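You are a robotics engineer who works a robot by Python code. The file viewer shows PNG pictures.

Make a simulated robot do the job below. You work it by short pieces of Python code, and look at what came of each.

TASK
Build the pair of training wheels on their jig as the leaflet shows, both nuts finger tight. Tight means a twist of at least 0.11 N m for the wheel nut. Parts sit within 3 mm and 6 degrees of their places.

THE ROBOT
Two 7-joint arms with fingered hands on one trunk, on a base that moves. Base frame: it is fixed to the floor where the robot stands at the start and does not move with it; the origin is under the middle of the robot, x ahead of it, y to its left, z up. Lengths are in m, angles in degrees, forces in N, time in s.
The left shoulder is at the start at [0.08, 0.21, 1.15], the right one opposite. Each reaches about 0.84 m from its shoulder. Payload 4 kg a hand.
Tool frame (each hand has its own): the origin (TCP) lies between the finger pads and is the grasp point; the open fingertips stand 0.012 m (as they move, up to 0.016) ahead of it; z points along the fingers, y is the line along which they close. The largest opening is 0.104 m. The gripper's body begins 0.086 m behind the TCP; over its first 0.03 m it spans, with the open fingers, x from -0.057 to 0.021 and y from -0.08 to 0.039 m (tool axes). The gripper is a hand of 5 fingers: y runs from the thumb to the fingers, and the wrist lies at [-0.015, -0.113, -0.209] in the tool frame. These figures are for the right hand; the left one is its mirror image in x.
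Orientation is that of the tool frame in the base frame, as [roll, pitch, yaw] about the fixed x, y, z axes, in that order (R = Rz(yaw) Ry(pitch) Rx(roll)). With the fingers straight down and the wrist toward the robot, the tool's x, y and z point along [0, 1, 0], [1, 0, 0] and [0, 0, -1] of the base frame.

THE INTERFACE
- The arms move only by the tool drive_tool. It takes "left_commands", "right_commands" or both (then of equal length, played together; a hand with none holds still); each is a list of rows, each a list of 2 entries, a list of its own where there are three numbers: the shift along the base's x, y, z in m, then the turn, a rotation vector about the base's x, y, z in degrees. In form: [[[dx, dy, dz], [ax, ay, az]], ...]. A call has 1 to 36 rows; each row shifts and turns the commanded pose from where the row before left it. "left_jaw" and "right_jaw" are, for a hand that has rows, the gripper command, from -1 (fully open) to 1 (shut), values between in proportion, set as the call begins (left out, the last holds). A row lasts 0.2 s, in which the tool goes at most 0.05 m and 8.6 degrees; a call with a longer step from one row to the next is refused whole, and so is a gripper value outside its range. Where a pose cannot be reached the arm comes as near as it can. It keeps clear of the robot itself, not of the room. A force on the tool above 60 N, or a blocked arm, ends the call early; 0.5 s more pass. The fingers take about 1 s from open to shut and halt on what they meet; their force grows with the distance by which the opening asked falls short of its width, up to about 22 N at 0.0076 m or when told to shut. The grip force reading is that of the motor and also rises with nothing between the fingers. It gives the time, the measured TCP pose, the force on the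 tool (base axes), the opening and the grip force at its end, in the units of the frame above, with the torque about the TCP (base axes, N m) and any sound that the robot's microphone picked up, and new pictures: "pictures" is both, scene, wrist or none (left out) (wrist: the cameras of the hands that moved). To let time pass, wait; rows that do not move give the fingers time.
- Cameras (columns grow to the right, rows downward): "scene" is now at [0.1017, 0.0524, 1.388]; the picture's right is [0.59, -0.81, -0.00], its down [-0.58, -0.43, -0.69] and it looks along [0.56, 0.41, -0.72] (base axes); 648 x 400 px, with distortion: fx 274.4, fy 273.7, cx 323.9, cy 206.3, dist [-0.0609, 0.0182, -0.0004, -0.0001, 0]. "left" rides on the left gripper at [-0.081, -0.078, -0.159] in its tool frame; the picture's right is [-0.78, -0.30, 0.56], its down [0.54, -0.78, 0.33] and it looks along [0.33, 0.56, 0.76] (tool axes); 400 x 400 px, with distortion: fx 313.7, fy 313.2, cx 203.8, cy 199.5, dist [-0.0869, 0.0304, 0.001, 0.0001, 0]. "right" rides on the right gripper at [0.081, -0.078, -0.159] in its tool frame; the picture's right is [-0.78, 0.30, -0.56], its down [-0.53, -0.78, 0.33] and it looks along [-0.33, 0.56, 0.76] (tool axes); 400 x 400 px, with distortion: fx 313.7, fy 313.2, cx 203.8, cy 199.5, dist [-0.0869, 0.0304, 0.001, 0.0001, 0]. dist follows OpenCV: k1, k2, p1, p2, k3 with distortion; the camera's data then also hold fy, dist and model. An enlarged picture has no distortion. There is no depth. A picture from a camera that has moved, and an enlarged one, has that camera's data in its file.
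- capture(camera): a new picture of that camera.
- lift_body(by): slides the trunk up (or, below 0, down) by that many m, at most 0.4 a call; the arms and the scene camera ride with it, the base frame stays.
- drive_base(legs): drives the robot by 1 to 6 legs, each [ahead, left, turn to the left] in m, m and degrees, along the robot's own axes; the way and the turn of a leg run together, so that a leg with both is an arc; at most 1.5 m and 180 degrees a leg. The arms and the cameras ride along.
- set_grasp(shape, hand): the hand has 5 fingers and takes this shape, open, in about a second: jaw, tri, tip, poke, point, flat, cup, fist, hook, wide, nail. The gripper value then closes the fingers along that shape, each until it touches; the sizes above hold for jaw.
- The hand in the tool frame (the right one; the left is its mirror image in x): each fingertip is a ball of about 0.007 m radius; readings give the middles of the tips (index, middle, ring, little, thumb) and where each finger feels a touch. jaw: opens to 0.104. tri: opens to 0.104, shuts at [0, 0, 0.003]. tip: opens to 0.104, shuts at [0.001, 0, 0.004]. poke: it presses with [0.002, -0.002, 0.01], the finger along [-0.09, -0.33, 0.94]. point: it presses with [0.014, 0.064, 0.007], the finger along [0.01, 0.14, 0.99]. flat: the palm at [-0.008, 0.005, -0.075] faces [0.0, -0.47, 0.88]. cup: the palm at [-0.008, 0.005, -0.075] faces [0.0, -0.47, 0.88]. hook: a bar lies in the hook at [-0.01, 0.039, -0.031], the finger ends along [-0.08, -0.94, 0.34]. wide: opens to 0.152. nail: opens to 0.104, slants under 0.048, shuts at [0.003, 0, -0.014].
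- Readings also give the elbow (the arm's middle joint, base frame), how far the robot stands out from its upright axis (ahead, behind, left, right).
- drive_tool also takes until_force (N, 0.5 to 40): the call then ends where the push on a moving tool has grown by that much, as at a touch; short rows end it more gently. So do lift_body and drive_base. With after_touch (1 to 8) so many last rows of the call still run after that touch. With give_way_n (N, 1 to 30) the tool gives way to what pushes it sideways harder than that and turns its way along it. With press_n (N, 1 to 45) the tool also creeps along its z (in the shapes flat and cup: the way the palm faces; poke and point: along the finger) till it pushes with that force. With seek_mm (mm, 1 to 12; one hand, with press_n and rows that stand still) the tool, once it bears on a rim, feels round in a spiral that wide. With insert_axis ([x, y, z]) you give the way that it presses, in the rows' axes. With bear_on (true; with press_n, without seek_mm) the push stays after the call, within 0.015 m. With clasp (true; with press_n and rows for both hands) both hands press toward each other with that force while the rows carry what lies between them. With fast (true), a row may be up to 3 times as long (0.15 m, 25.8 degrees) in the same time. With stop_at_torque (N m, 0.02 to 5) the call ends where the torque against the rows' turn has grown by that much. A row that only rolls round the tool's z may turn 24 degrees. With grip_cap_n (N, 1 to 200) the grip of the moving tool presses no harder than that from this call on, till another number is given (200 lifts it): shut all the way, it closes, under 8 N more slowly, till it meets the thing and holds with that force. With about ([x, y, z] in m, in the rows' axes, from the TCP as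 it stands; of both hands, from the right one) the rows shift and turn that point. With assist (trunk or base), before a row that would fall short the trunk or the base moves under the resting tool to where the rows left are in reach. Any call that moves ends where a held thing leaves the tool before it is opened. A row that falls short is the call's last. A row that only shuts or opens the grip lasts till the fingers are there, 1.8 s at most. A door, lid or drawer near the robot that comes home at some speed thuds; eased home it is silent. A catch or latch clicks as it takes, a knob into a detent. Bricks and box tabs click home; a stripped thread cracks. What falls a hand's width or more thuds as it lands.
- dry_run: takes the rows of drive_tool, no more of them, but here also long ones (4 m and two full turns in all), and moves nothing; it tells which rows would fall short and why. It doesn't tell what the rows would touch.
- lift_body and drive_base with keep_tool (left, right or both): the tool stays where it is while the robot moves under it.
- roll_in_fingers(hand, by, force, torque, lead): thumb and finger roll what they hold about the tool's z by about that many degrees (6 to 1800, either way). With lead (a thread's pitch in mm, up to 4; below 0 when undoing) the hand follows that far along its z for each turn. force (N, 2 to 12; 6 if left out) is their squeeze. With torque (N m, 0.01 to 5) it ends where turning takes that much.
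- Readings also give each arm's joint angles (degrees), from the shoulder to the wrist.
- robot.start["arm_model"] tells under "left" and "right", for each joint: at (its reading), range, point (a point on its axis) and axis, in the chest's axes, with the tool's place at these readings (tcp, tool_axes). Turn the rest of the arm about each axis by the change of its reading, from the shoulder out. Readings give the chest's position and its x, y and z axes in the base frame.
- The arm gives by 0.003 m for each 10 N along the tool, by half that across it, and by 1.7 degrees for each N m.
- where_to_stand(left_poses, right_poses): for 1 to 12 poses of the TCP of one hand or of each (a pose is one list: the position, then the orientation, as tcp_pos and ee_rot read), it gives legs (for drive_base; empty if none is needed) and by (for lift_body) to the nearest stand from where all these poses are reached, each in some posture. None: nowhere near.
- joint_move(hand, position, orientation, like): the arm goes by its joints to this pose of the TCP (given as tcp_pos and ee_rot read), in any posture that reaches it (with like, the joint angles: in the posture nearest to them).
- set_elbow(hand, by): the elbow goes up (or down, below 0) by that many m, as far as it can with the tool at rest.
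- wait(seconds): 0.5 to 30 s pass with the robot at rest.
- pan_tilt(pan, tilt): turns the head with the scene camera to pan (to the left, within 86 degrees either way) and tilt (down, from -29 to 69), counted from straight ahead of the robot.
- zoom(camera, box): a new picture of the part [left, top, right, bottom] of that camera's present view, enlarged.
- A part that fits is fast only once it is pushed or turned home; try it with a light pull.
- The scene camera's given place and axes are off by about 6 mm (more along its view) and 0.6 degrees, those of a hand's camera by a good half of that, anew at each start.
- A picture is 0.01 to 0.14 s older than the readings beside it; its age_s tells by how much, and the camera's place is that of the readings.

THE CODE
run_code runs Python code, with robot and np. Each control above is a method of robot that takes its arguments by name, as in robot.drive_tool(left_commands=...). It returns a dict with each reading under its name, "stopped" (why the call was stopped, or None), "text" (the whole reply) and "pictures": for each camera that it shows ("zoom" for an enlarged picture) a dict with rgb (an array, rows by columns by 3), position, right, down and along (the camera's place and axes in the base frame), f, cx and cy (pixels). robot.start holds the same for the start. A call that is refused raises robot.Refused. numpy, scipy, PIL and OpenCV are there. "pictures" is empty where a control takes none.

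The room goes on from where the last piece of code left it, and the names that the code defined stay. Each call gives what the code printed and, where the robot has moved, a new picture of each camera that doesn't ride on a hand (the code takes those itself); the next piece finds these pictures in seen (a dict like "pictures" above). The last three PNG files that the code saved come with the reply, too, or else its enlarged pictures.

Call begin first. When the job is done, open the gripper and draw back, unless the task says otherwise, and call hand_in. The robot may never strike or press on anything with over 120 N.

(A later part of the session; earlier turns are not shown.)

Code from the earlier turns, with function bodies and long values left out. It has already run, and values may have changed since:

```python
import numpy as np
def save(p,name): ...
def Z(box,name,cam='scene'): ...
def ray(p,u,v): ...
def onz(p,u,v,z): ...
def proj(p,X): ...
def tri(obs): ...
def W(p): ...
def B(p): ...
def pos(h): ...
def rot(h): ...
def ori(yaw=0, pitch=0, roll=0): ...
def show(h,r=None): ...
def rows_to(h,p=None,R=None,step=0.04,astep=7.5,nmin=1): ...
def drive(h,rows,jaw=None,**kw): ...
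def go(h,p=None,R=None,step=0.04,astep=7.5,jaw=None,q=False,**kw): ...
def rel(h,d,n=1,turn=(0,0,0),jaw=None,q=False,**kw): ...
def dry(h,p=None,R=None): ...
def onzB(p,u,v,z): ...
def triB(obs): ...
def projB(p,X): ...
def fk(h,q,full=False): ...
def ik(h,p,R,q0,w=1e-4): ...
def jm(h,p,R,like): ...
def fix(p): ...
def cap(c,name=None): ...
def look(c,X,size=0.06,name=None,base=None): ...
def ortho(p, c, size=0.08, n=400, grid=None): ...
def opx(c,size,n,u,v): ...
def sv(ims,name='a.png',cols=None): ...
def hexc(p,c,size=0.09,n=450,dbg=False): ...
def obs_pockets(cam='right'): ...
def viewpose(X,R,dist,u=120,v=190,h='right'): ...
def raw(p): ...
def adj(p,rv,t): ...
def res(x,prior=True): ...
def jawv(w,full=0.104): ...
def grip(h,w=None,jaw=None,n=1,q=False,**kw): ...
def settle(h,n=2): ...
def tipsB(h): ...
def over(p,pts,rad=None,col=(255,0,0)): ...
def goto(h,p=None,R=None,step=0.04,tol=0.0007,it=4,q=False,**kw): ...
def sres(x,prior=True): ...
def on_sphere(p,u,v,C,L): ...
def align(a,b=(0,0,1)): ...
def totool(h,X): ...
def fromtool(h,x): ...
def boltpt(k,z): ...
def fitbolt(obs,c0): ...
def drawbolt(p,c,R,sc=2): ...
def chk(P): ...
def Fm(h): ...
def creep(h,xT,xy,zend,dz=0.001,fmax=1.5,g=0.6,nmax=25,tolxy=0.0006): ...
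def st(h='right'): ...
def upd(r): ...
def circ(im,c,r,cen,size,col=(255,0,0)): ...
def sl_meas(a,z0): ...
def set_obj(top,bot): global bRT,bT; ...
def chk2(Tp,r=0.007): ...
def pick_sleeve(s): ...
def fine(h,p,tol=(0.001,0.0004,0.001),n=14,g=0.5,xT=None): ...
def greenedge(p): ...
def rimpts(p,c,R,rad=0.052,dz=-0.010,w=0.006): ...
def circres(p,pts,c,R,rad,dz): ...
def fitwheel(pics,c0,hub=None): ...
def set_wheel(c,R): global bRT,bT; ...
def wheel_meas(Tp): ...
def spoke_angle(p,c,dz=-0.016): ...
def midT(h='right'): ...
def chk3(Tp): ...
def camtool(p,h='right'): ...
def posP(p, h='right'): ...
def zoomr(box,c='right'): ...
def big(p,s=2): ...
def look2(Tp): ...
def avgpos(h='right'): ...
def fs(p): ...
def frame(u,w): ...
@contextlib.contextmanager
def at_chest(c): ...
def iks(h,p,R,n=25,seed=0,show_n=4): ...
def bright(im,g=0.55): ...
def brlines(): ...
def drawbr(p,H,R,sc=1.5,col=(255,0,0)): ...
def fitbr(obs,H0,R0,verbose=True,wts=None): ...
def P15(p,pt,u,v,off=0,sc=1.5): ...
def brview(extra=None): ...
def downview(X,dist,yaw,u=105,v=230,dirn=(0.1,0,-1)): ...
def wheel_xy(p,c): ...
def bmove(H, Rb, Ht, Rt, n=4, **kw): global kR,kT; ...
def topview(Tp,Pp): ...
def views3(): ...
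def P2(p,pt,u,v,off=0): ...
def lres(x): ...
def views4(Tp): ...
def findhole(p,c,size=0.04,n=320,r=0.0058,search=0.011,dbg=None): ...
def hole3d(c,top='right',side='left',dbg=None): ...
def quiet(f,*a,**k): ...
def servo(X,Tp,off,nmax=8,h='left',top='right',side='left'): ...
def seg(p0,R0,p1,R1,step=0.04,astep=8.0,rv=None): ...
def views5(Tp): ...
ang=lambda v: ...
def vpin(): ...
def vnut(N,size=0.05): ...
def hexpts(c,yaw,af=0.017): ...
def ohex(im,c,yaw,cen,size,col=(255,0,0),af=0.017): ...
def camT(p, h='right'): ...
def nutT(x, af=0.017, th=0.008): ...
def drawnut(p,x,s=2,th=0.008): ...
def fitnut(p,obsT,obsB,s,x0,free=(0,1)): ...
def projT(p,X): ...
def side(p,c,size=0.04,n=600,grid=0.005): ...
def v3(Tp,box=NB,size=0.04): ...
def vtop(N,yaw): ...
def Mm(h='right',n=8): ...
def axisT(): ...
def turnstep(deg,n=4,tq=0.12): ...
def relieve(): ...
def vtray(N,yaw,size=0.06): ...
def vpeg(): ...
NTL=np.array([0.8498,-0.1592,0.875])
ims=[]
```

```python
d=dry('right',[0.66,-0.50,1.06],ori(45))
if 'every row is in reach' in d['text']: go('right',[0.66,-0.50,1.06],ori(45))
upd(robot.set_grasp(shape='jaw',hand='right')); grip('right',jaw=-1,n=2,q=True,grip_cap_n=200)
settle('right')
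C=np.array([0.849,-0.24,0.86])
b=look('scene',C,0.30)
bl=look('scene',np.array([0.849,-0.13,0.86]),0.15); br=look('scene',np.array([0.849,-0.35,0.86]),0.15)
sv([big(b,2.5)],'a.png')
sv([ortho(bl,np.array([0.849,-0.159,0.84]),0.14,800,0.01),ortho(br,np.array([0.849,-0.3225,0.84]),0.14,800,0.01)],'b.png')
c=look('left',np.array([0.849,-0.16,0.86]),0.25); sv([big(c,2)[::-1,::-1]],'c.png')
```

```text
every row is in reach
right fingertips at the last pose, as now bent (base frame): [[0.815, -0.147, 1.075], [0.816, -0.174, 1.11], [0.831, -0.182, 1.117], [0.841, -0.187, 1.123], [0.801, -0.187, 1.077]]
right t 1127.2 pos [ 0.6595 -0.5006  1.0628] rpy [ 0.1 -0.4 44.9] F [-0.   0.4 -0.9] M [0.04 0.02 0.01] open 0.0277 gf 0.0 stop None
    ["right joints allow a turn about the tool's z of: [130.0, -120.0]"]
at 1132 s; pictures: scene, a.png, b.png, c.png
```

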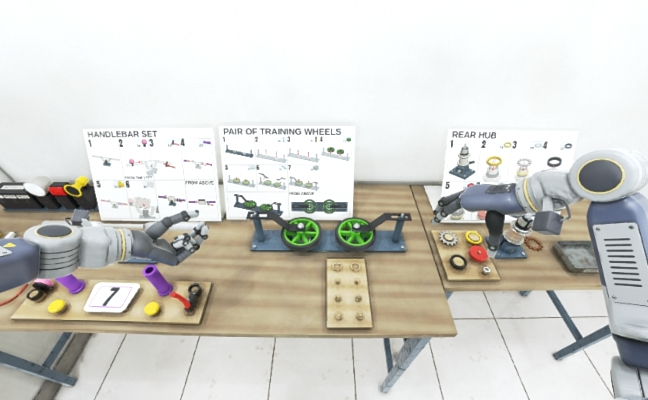

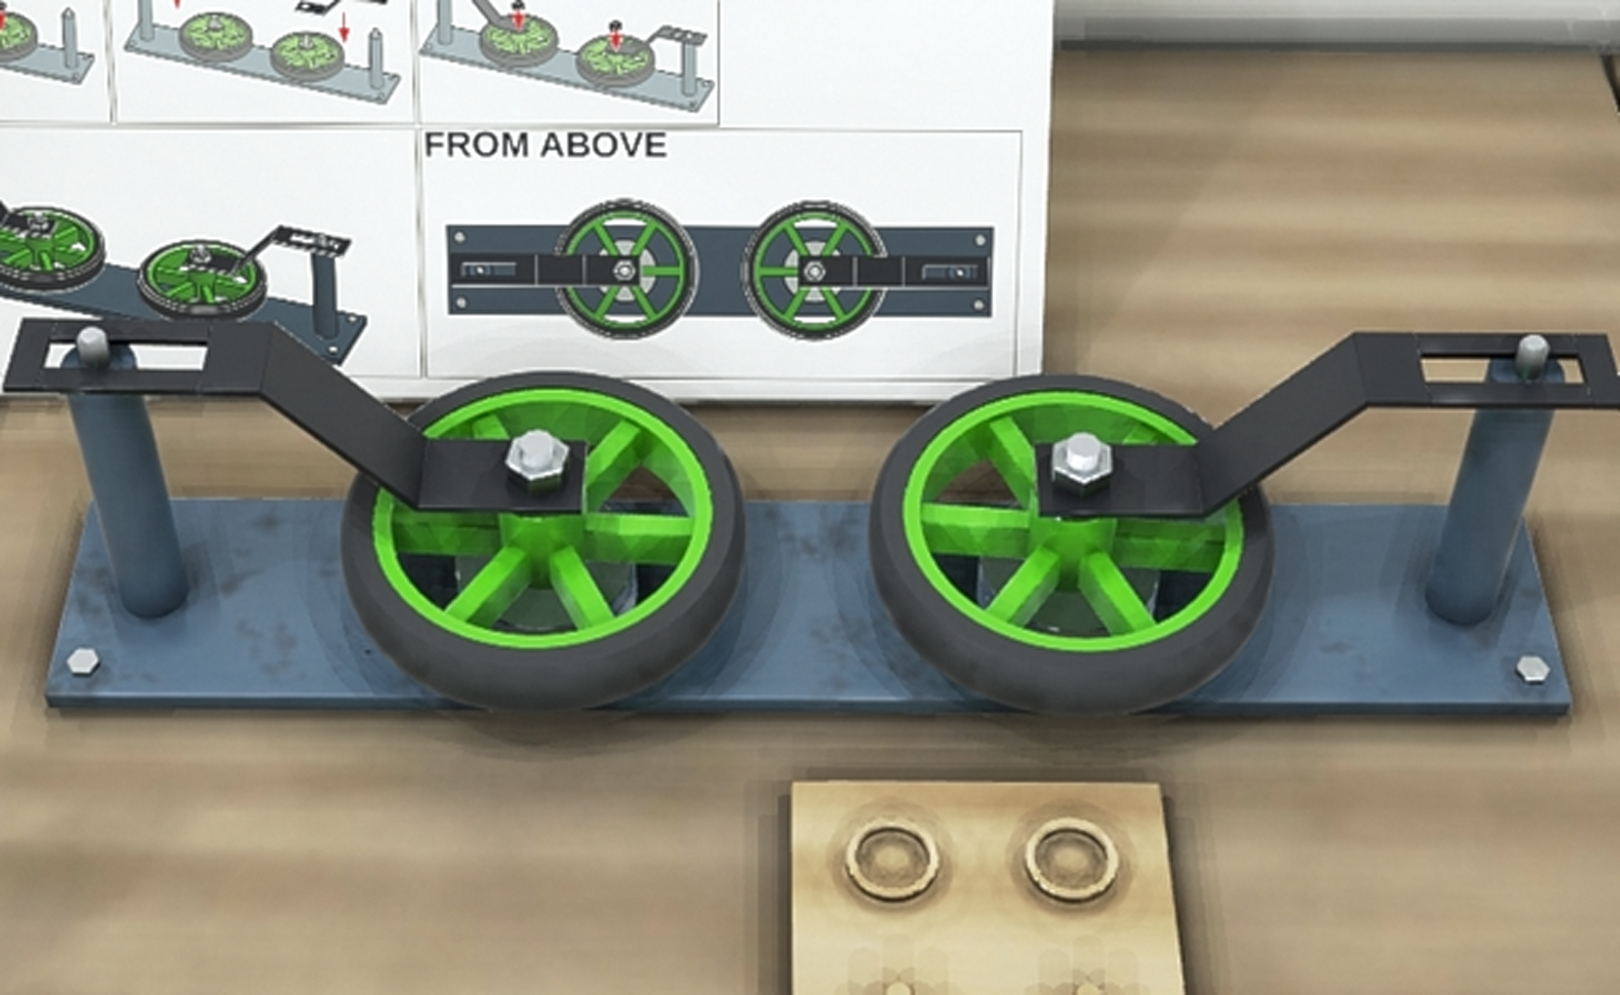

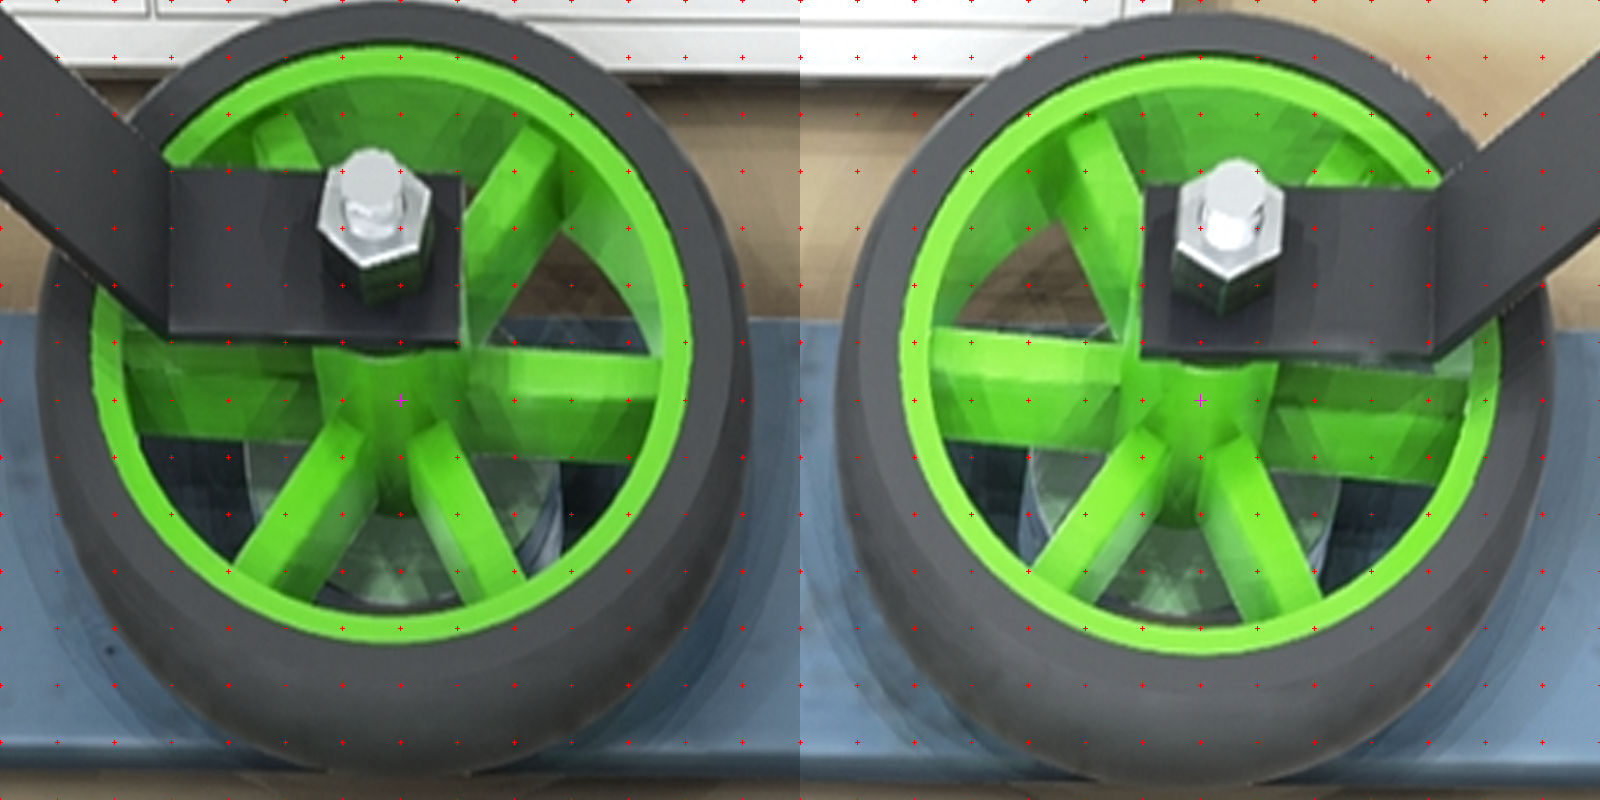

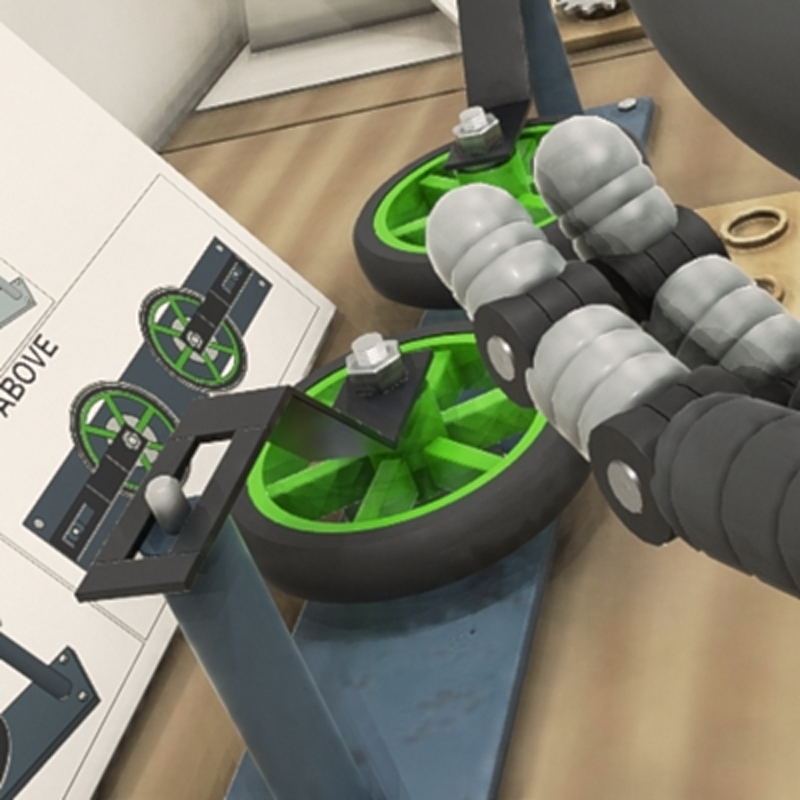

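```python
d=dry('left',pos('left')+[-0.05,0.03,0.07],rot('left'))
if 'every row is in reach' in d['text']: rel('left',[-0.05,0.03,0.07],4)
upd(robot.set_grasp(shape='jaw',hand='left')); grip('left',jaw=-1,n=2,q=True,grip_cap_n=200)
upd(robot.wait(seconds=3))
s0=robot.start['pictures']['scene']; s1=cap('scene')
sv([big(s0,2)],'a.png'); sv([big(s1,2)],'b.png')
b=look('scene',np.array([0.849,-0.24,0.86]),0.32); sv([big(b,2)],'c.png'); show('left'); show('right')
```

```text
every row is in reach
left fingertips at the last pose, as now bent (base frame): [[0.577, 0.365, 1.086], [0.57, 0.348, 1.086], [0.51, 0.355, 1.112], [0.499, 0.347, 1.113], [0.571, 0.36, 1.129]]
left t 1136.1 pos [0.6684 0.0779 1.1091] rpy [131.1  85.7 -94.7] F [ 0.4  0.4 -0.3] M [ 0.   -0.01  0.02] open 0.0303 gf 0.0 stop None
    ["left joints allow a turn about the tool's z of: [230.0, -290.0]"]
left t 1140.7 pos [0.6681 0.0795 1.1063] rpy [131.1  85.7 -94.8] F [-0.7 -0.3 -1. ] M [ 0.   -0.01  0.  ] open 0.1035 gf 0.0 stop None
right t 1140.7 pos [ 0.6593 -0.5006  1.063 ] rpy [ 0.1 -0.3 45. ] F [ 0.  -0.4 -0.5] M [-0.01 -0.02  0.01] open 0.0961 gf 0.2 stop None
at 1142 s; pictures: scene, a.png, b.png, c.png
```

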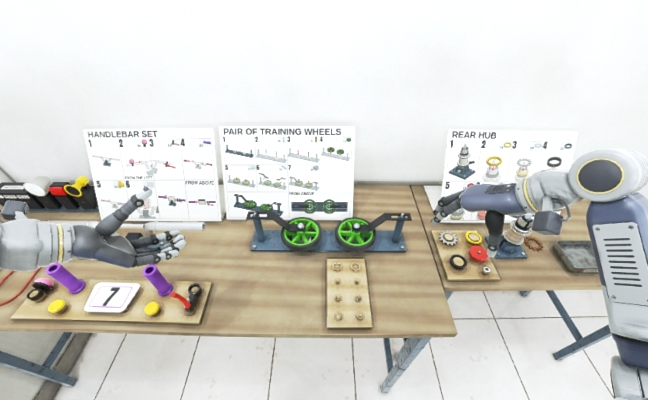

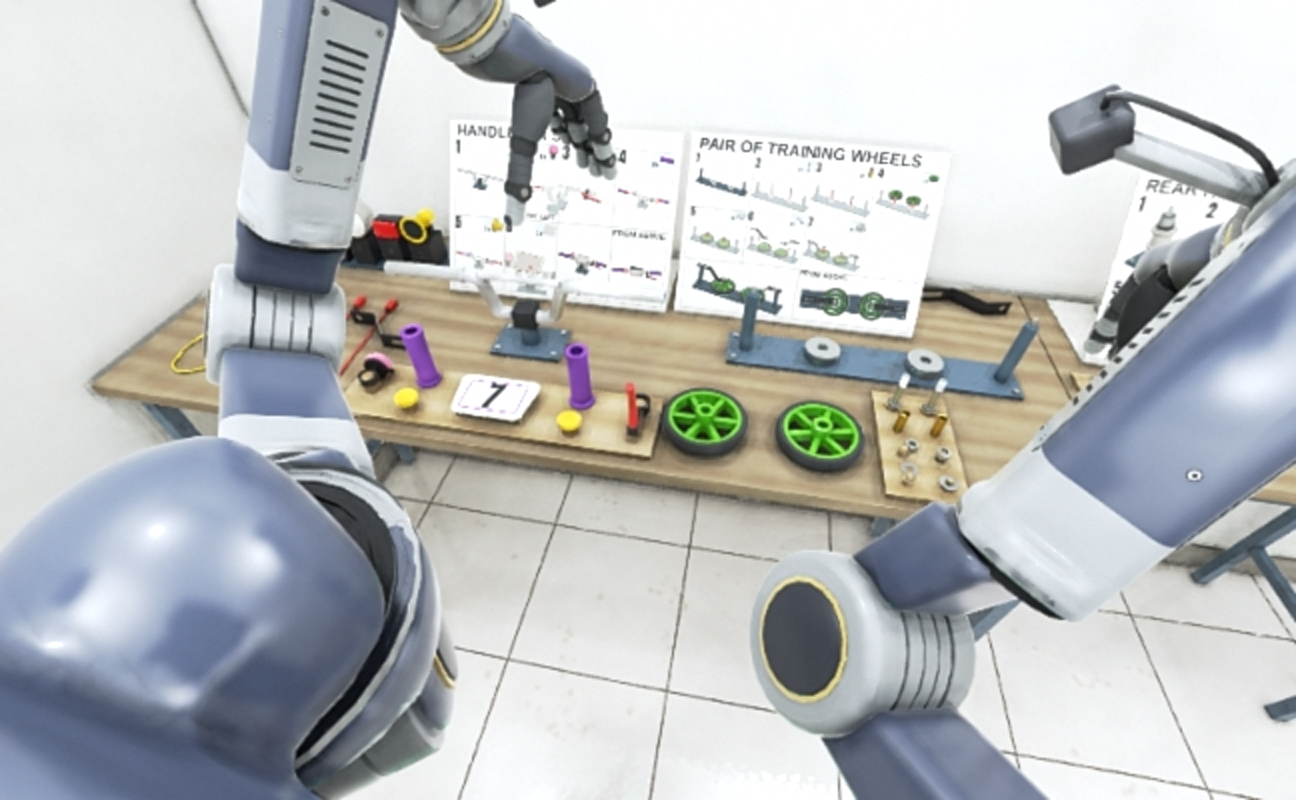

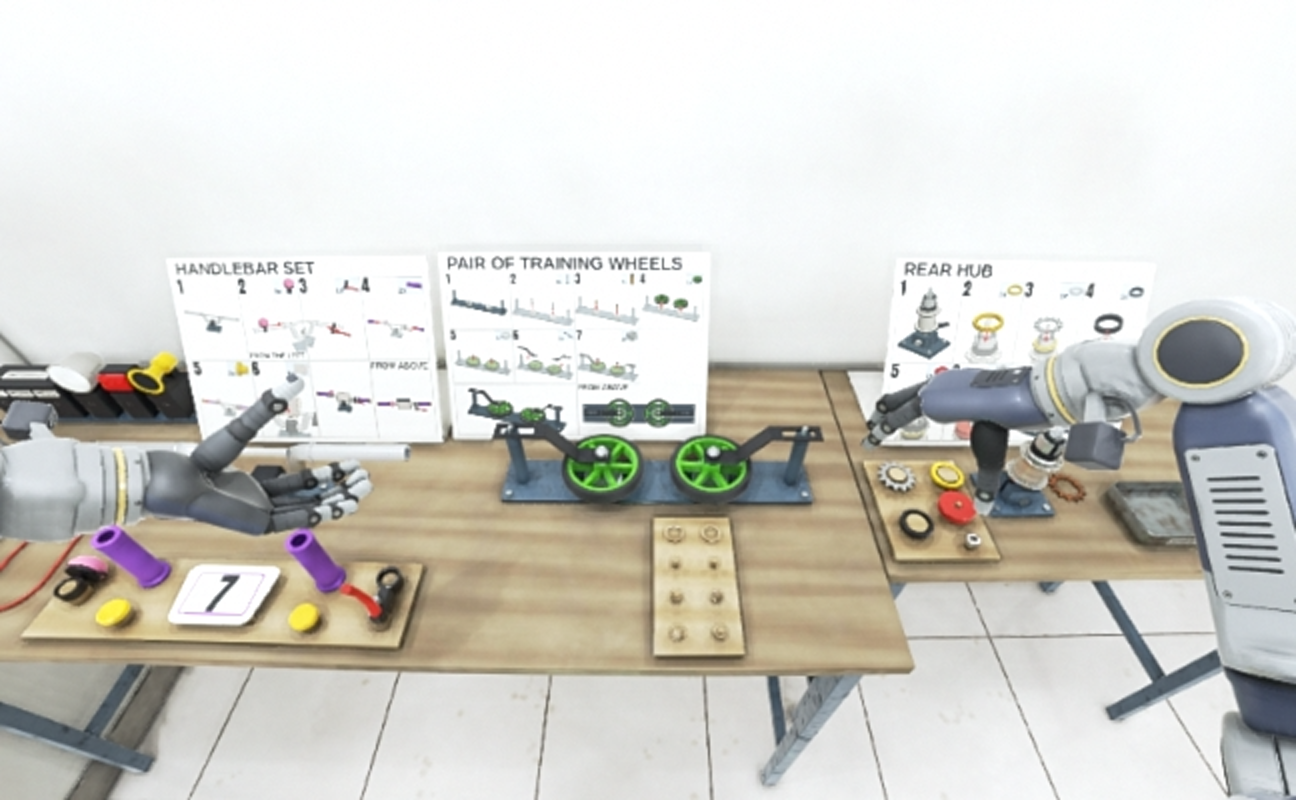

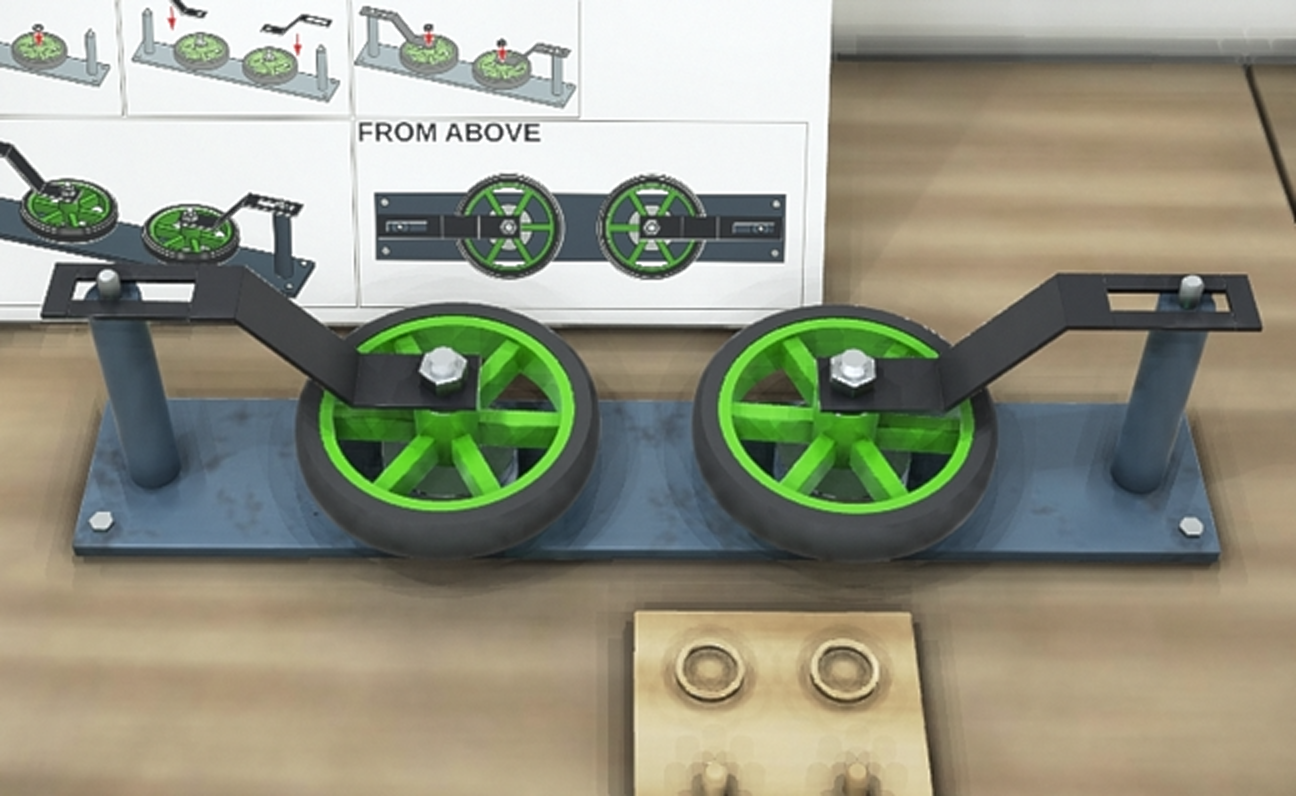

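Request:
hand_in()

```text
Handed in.
```

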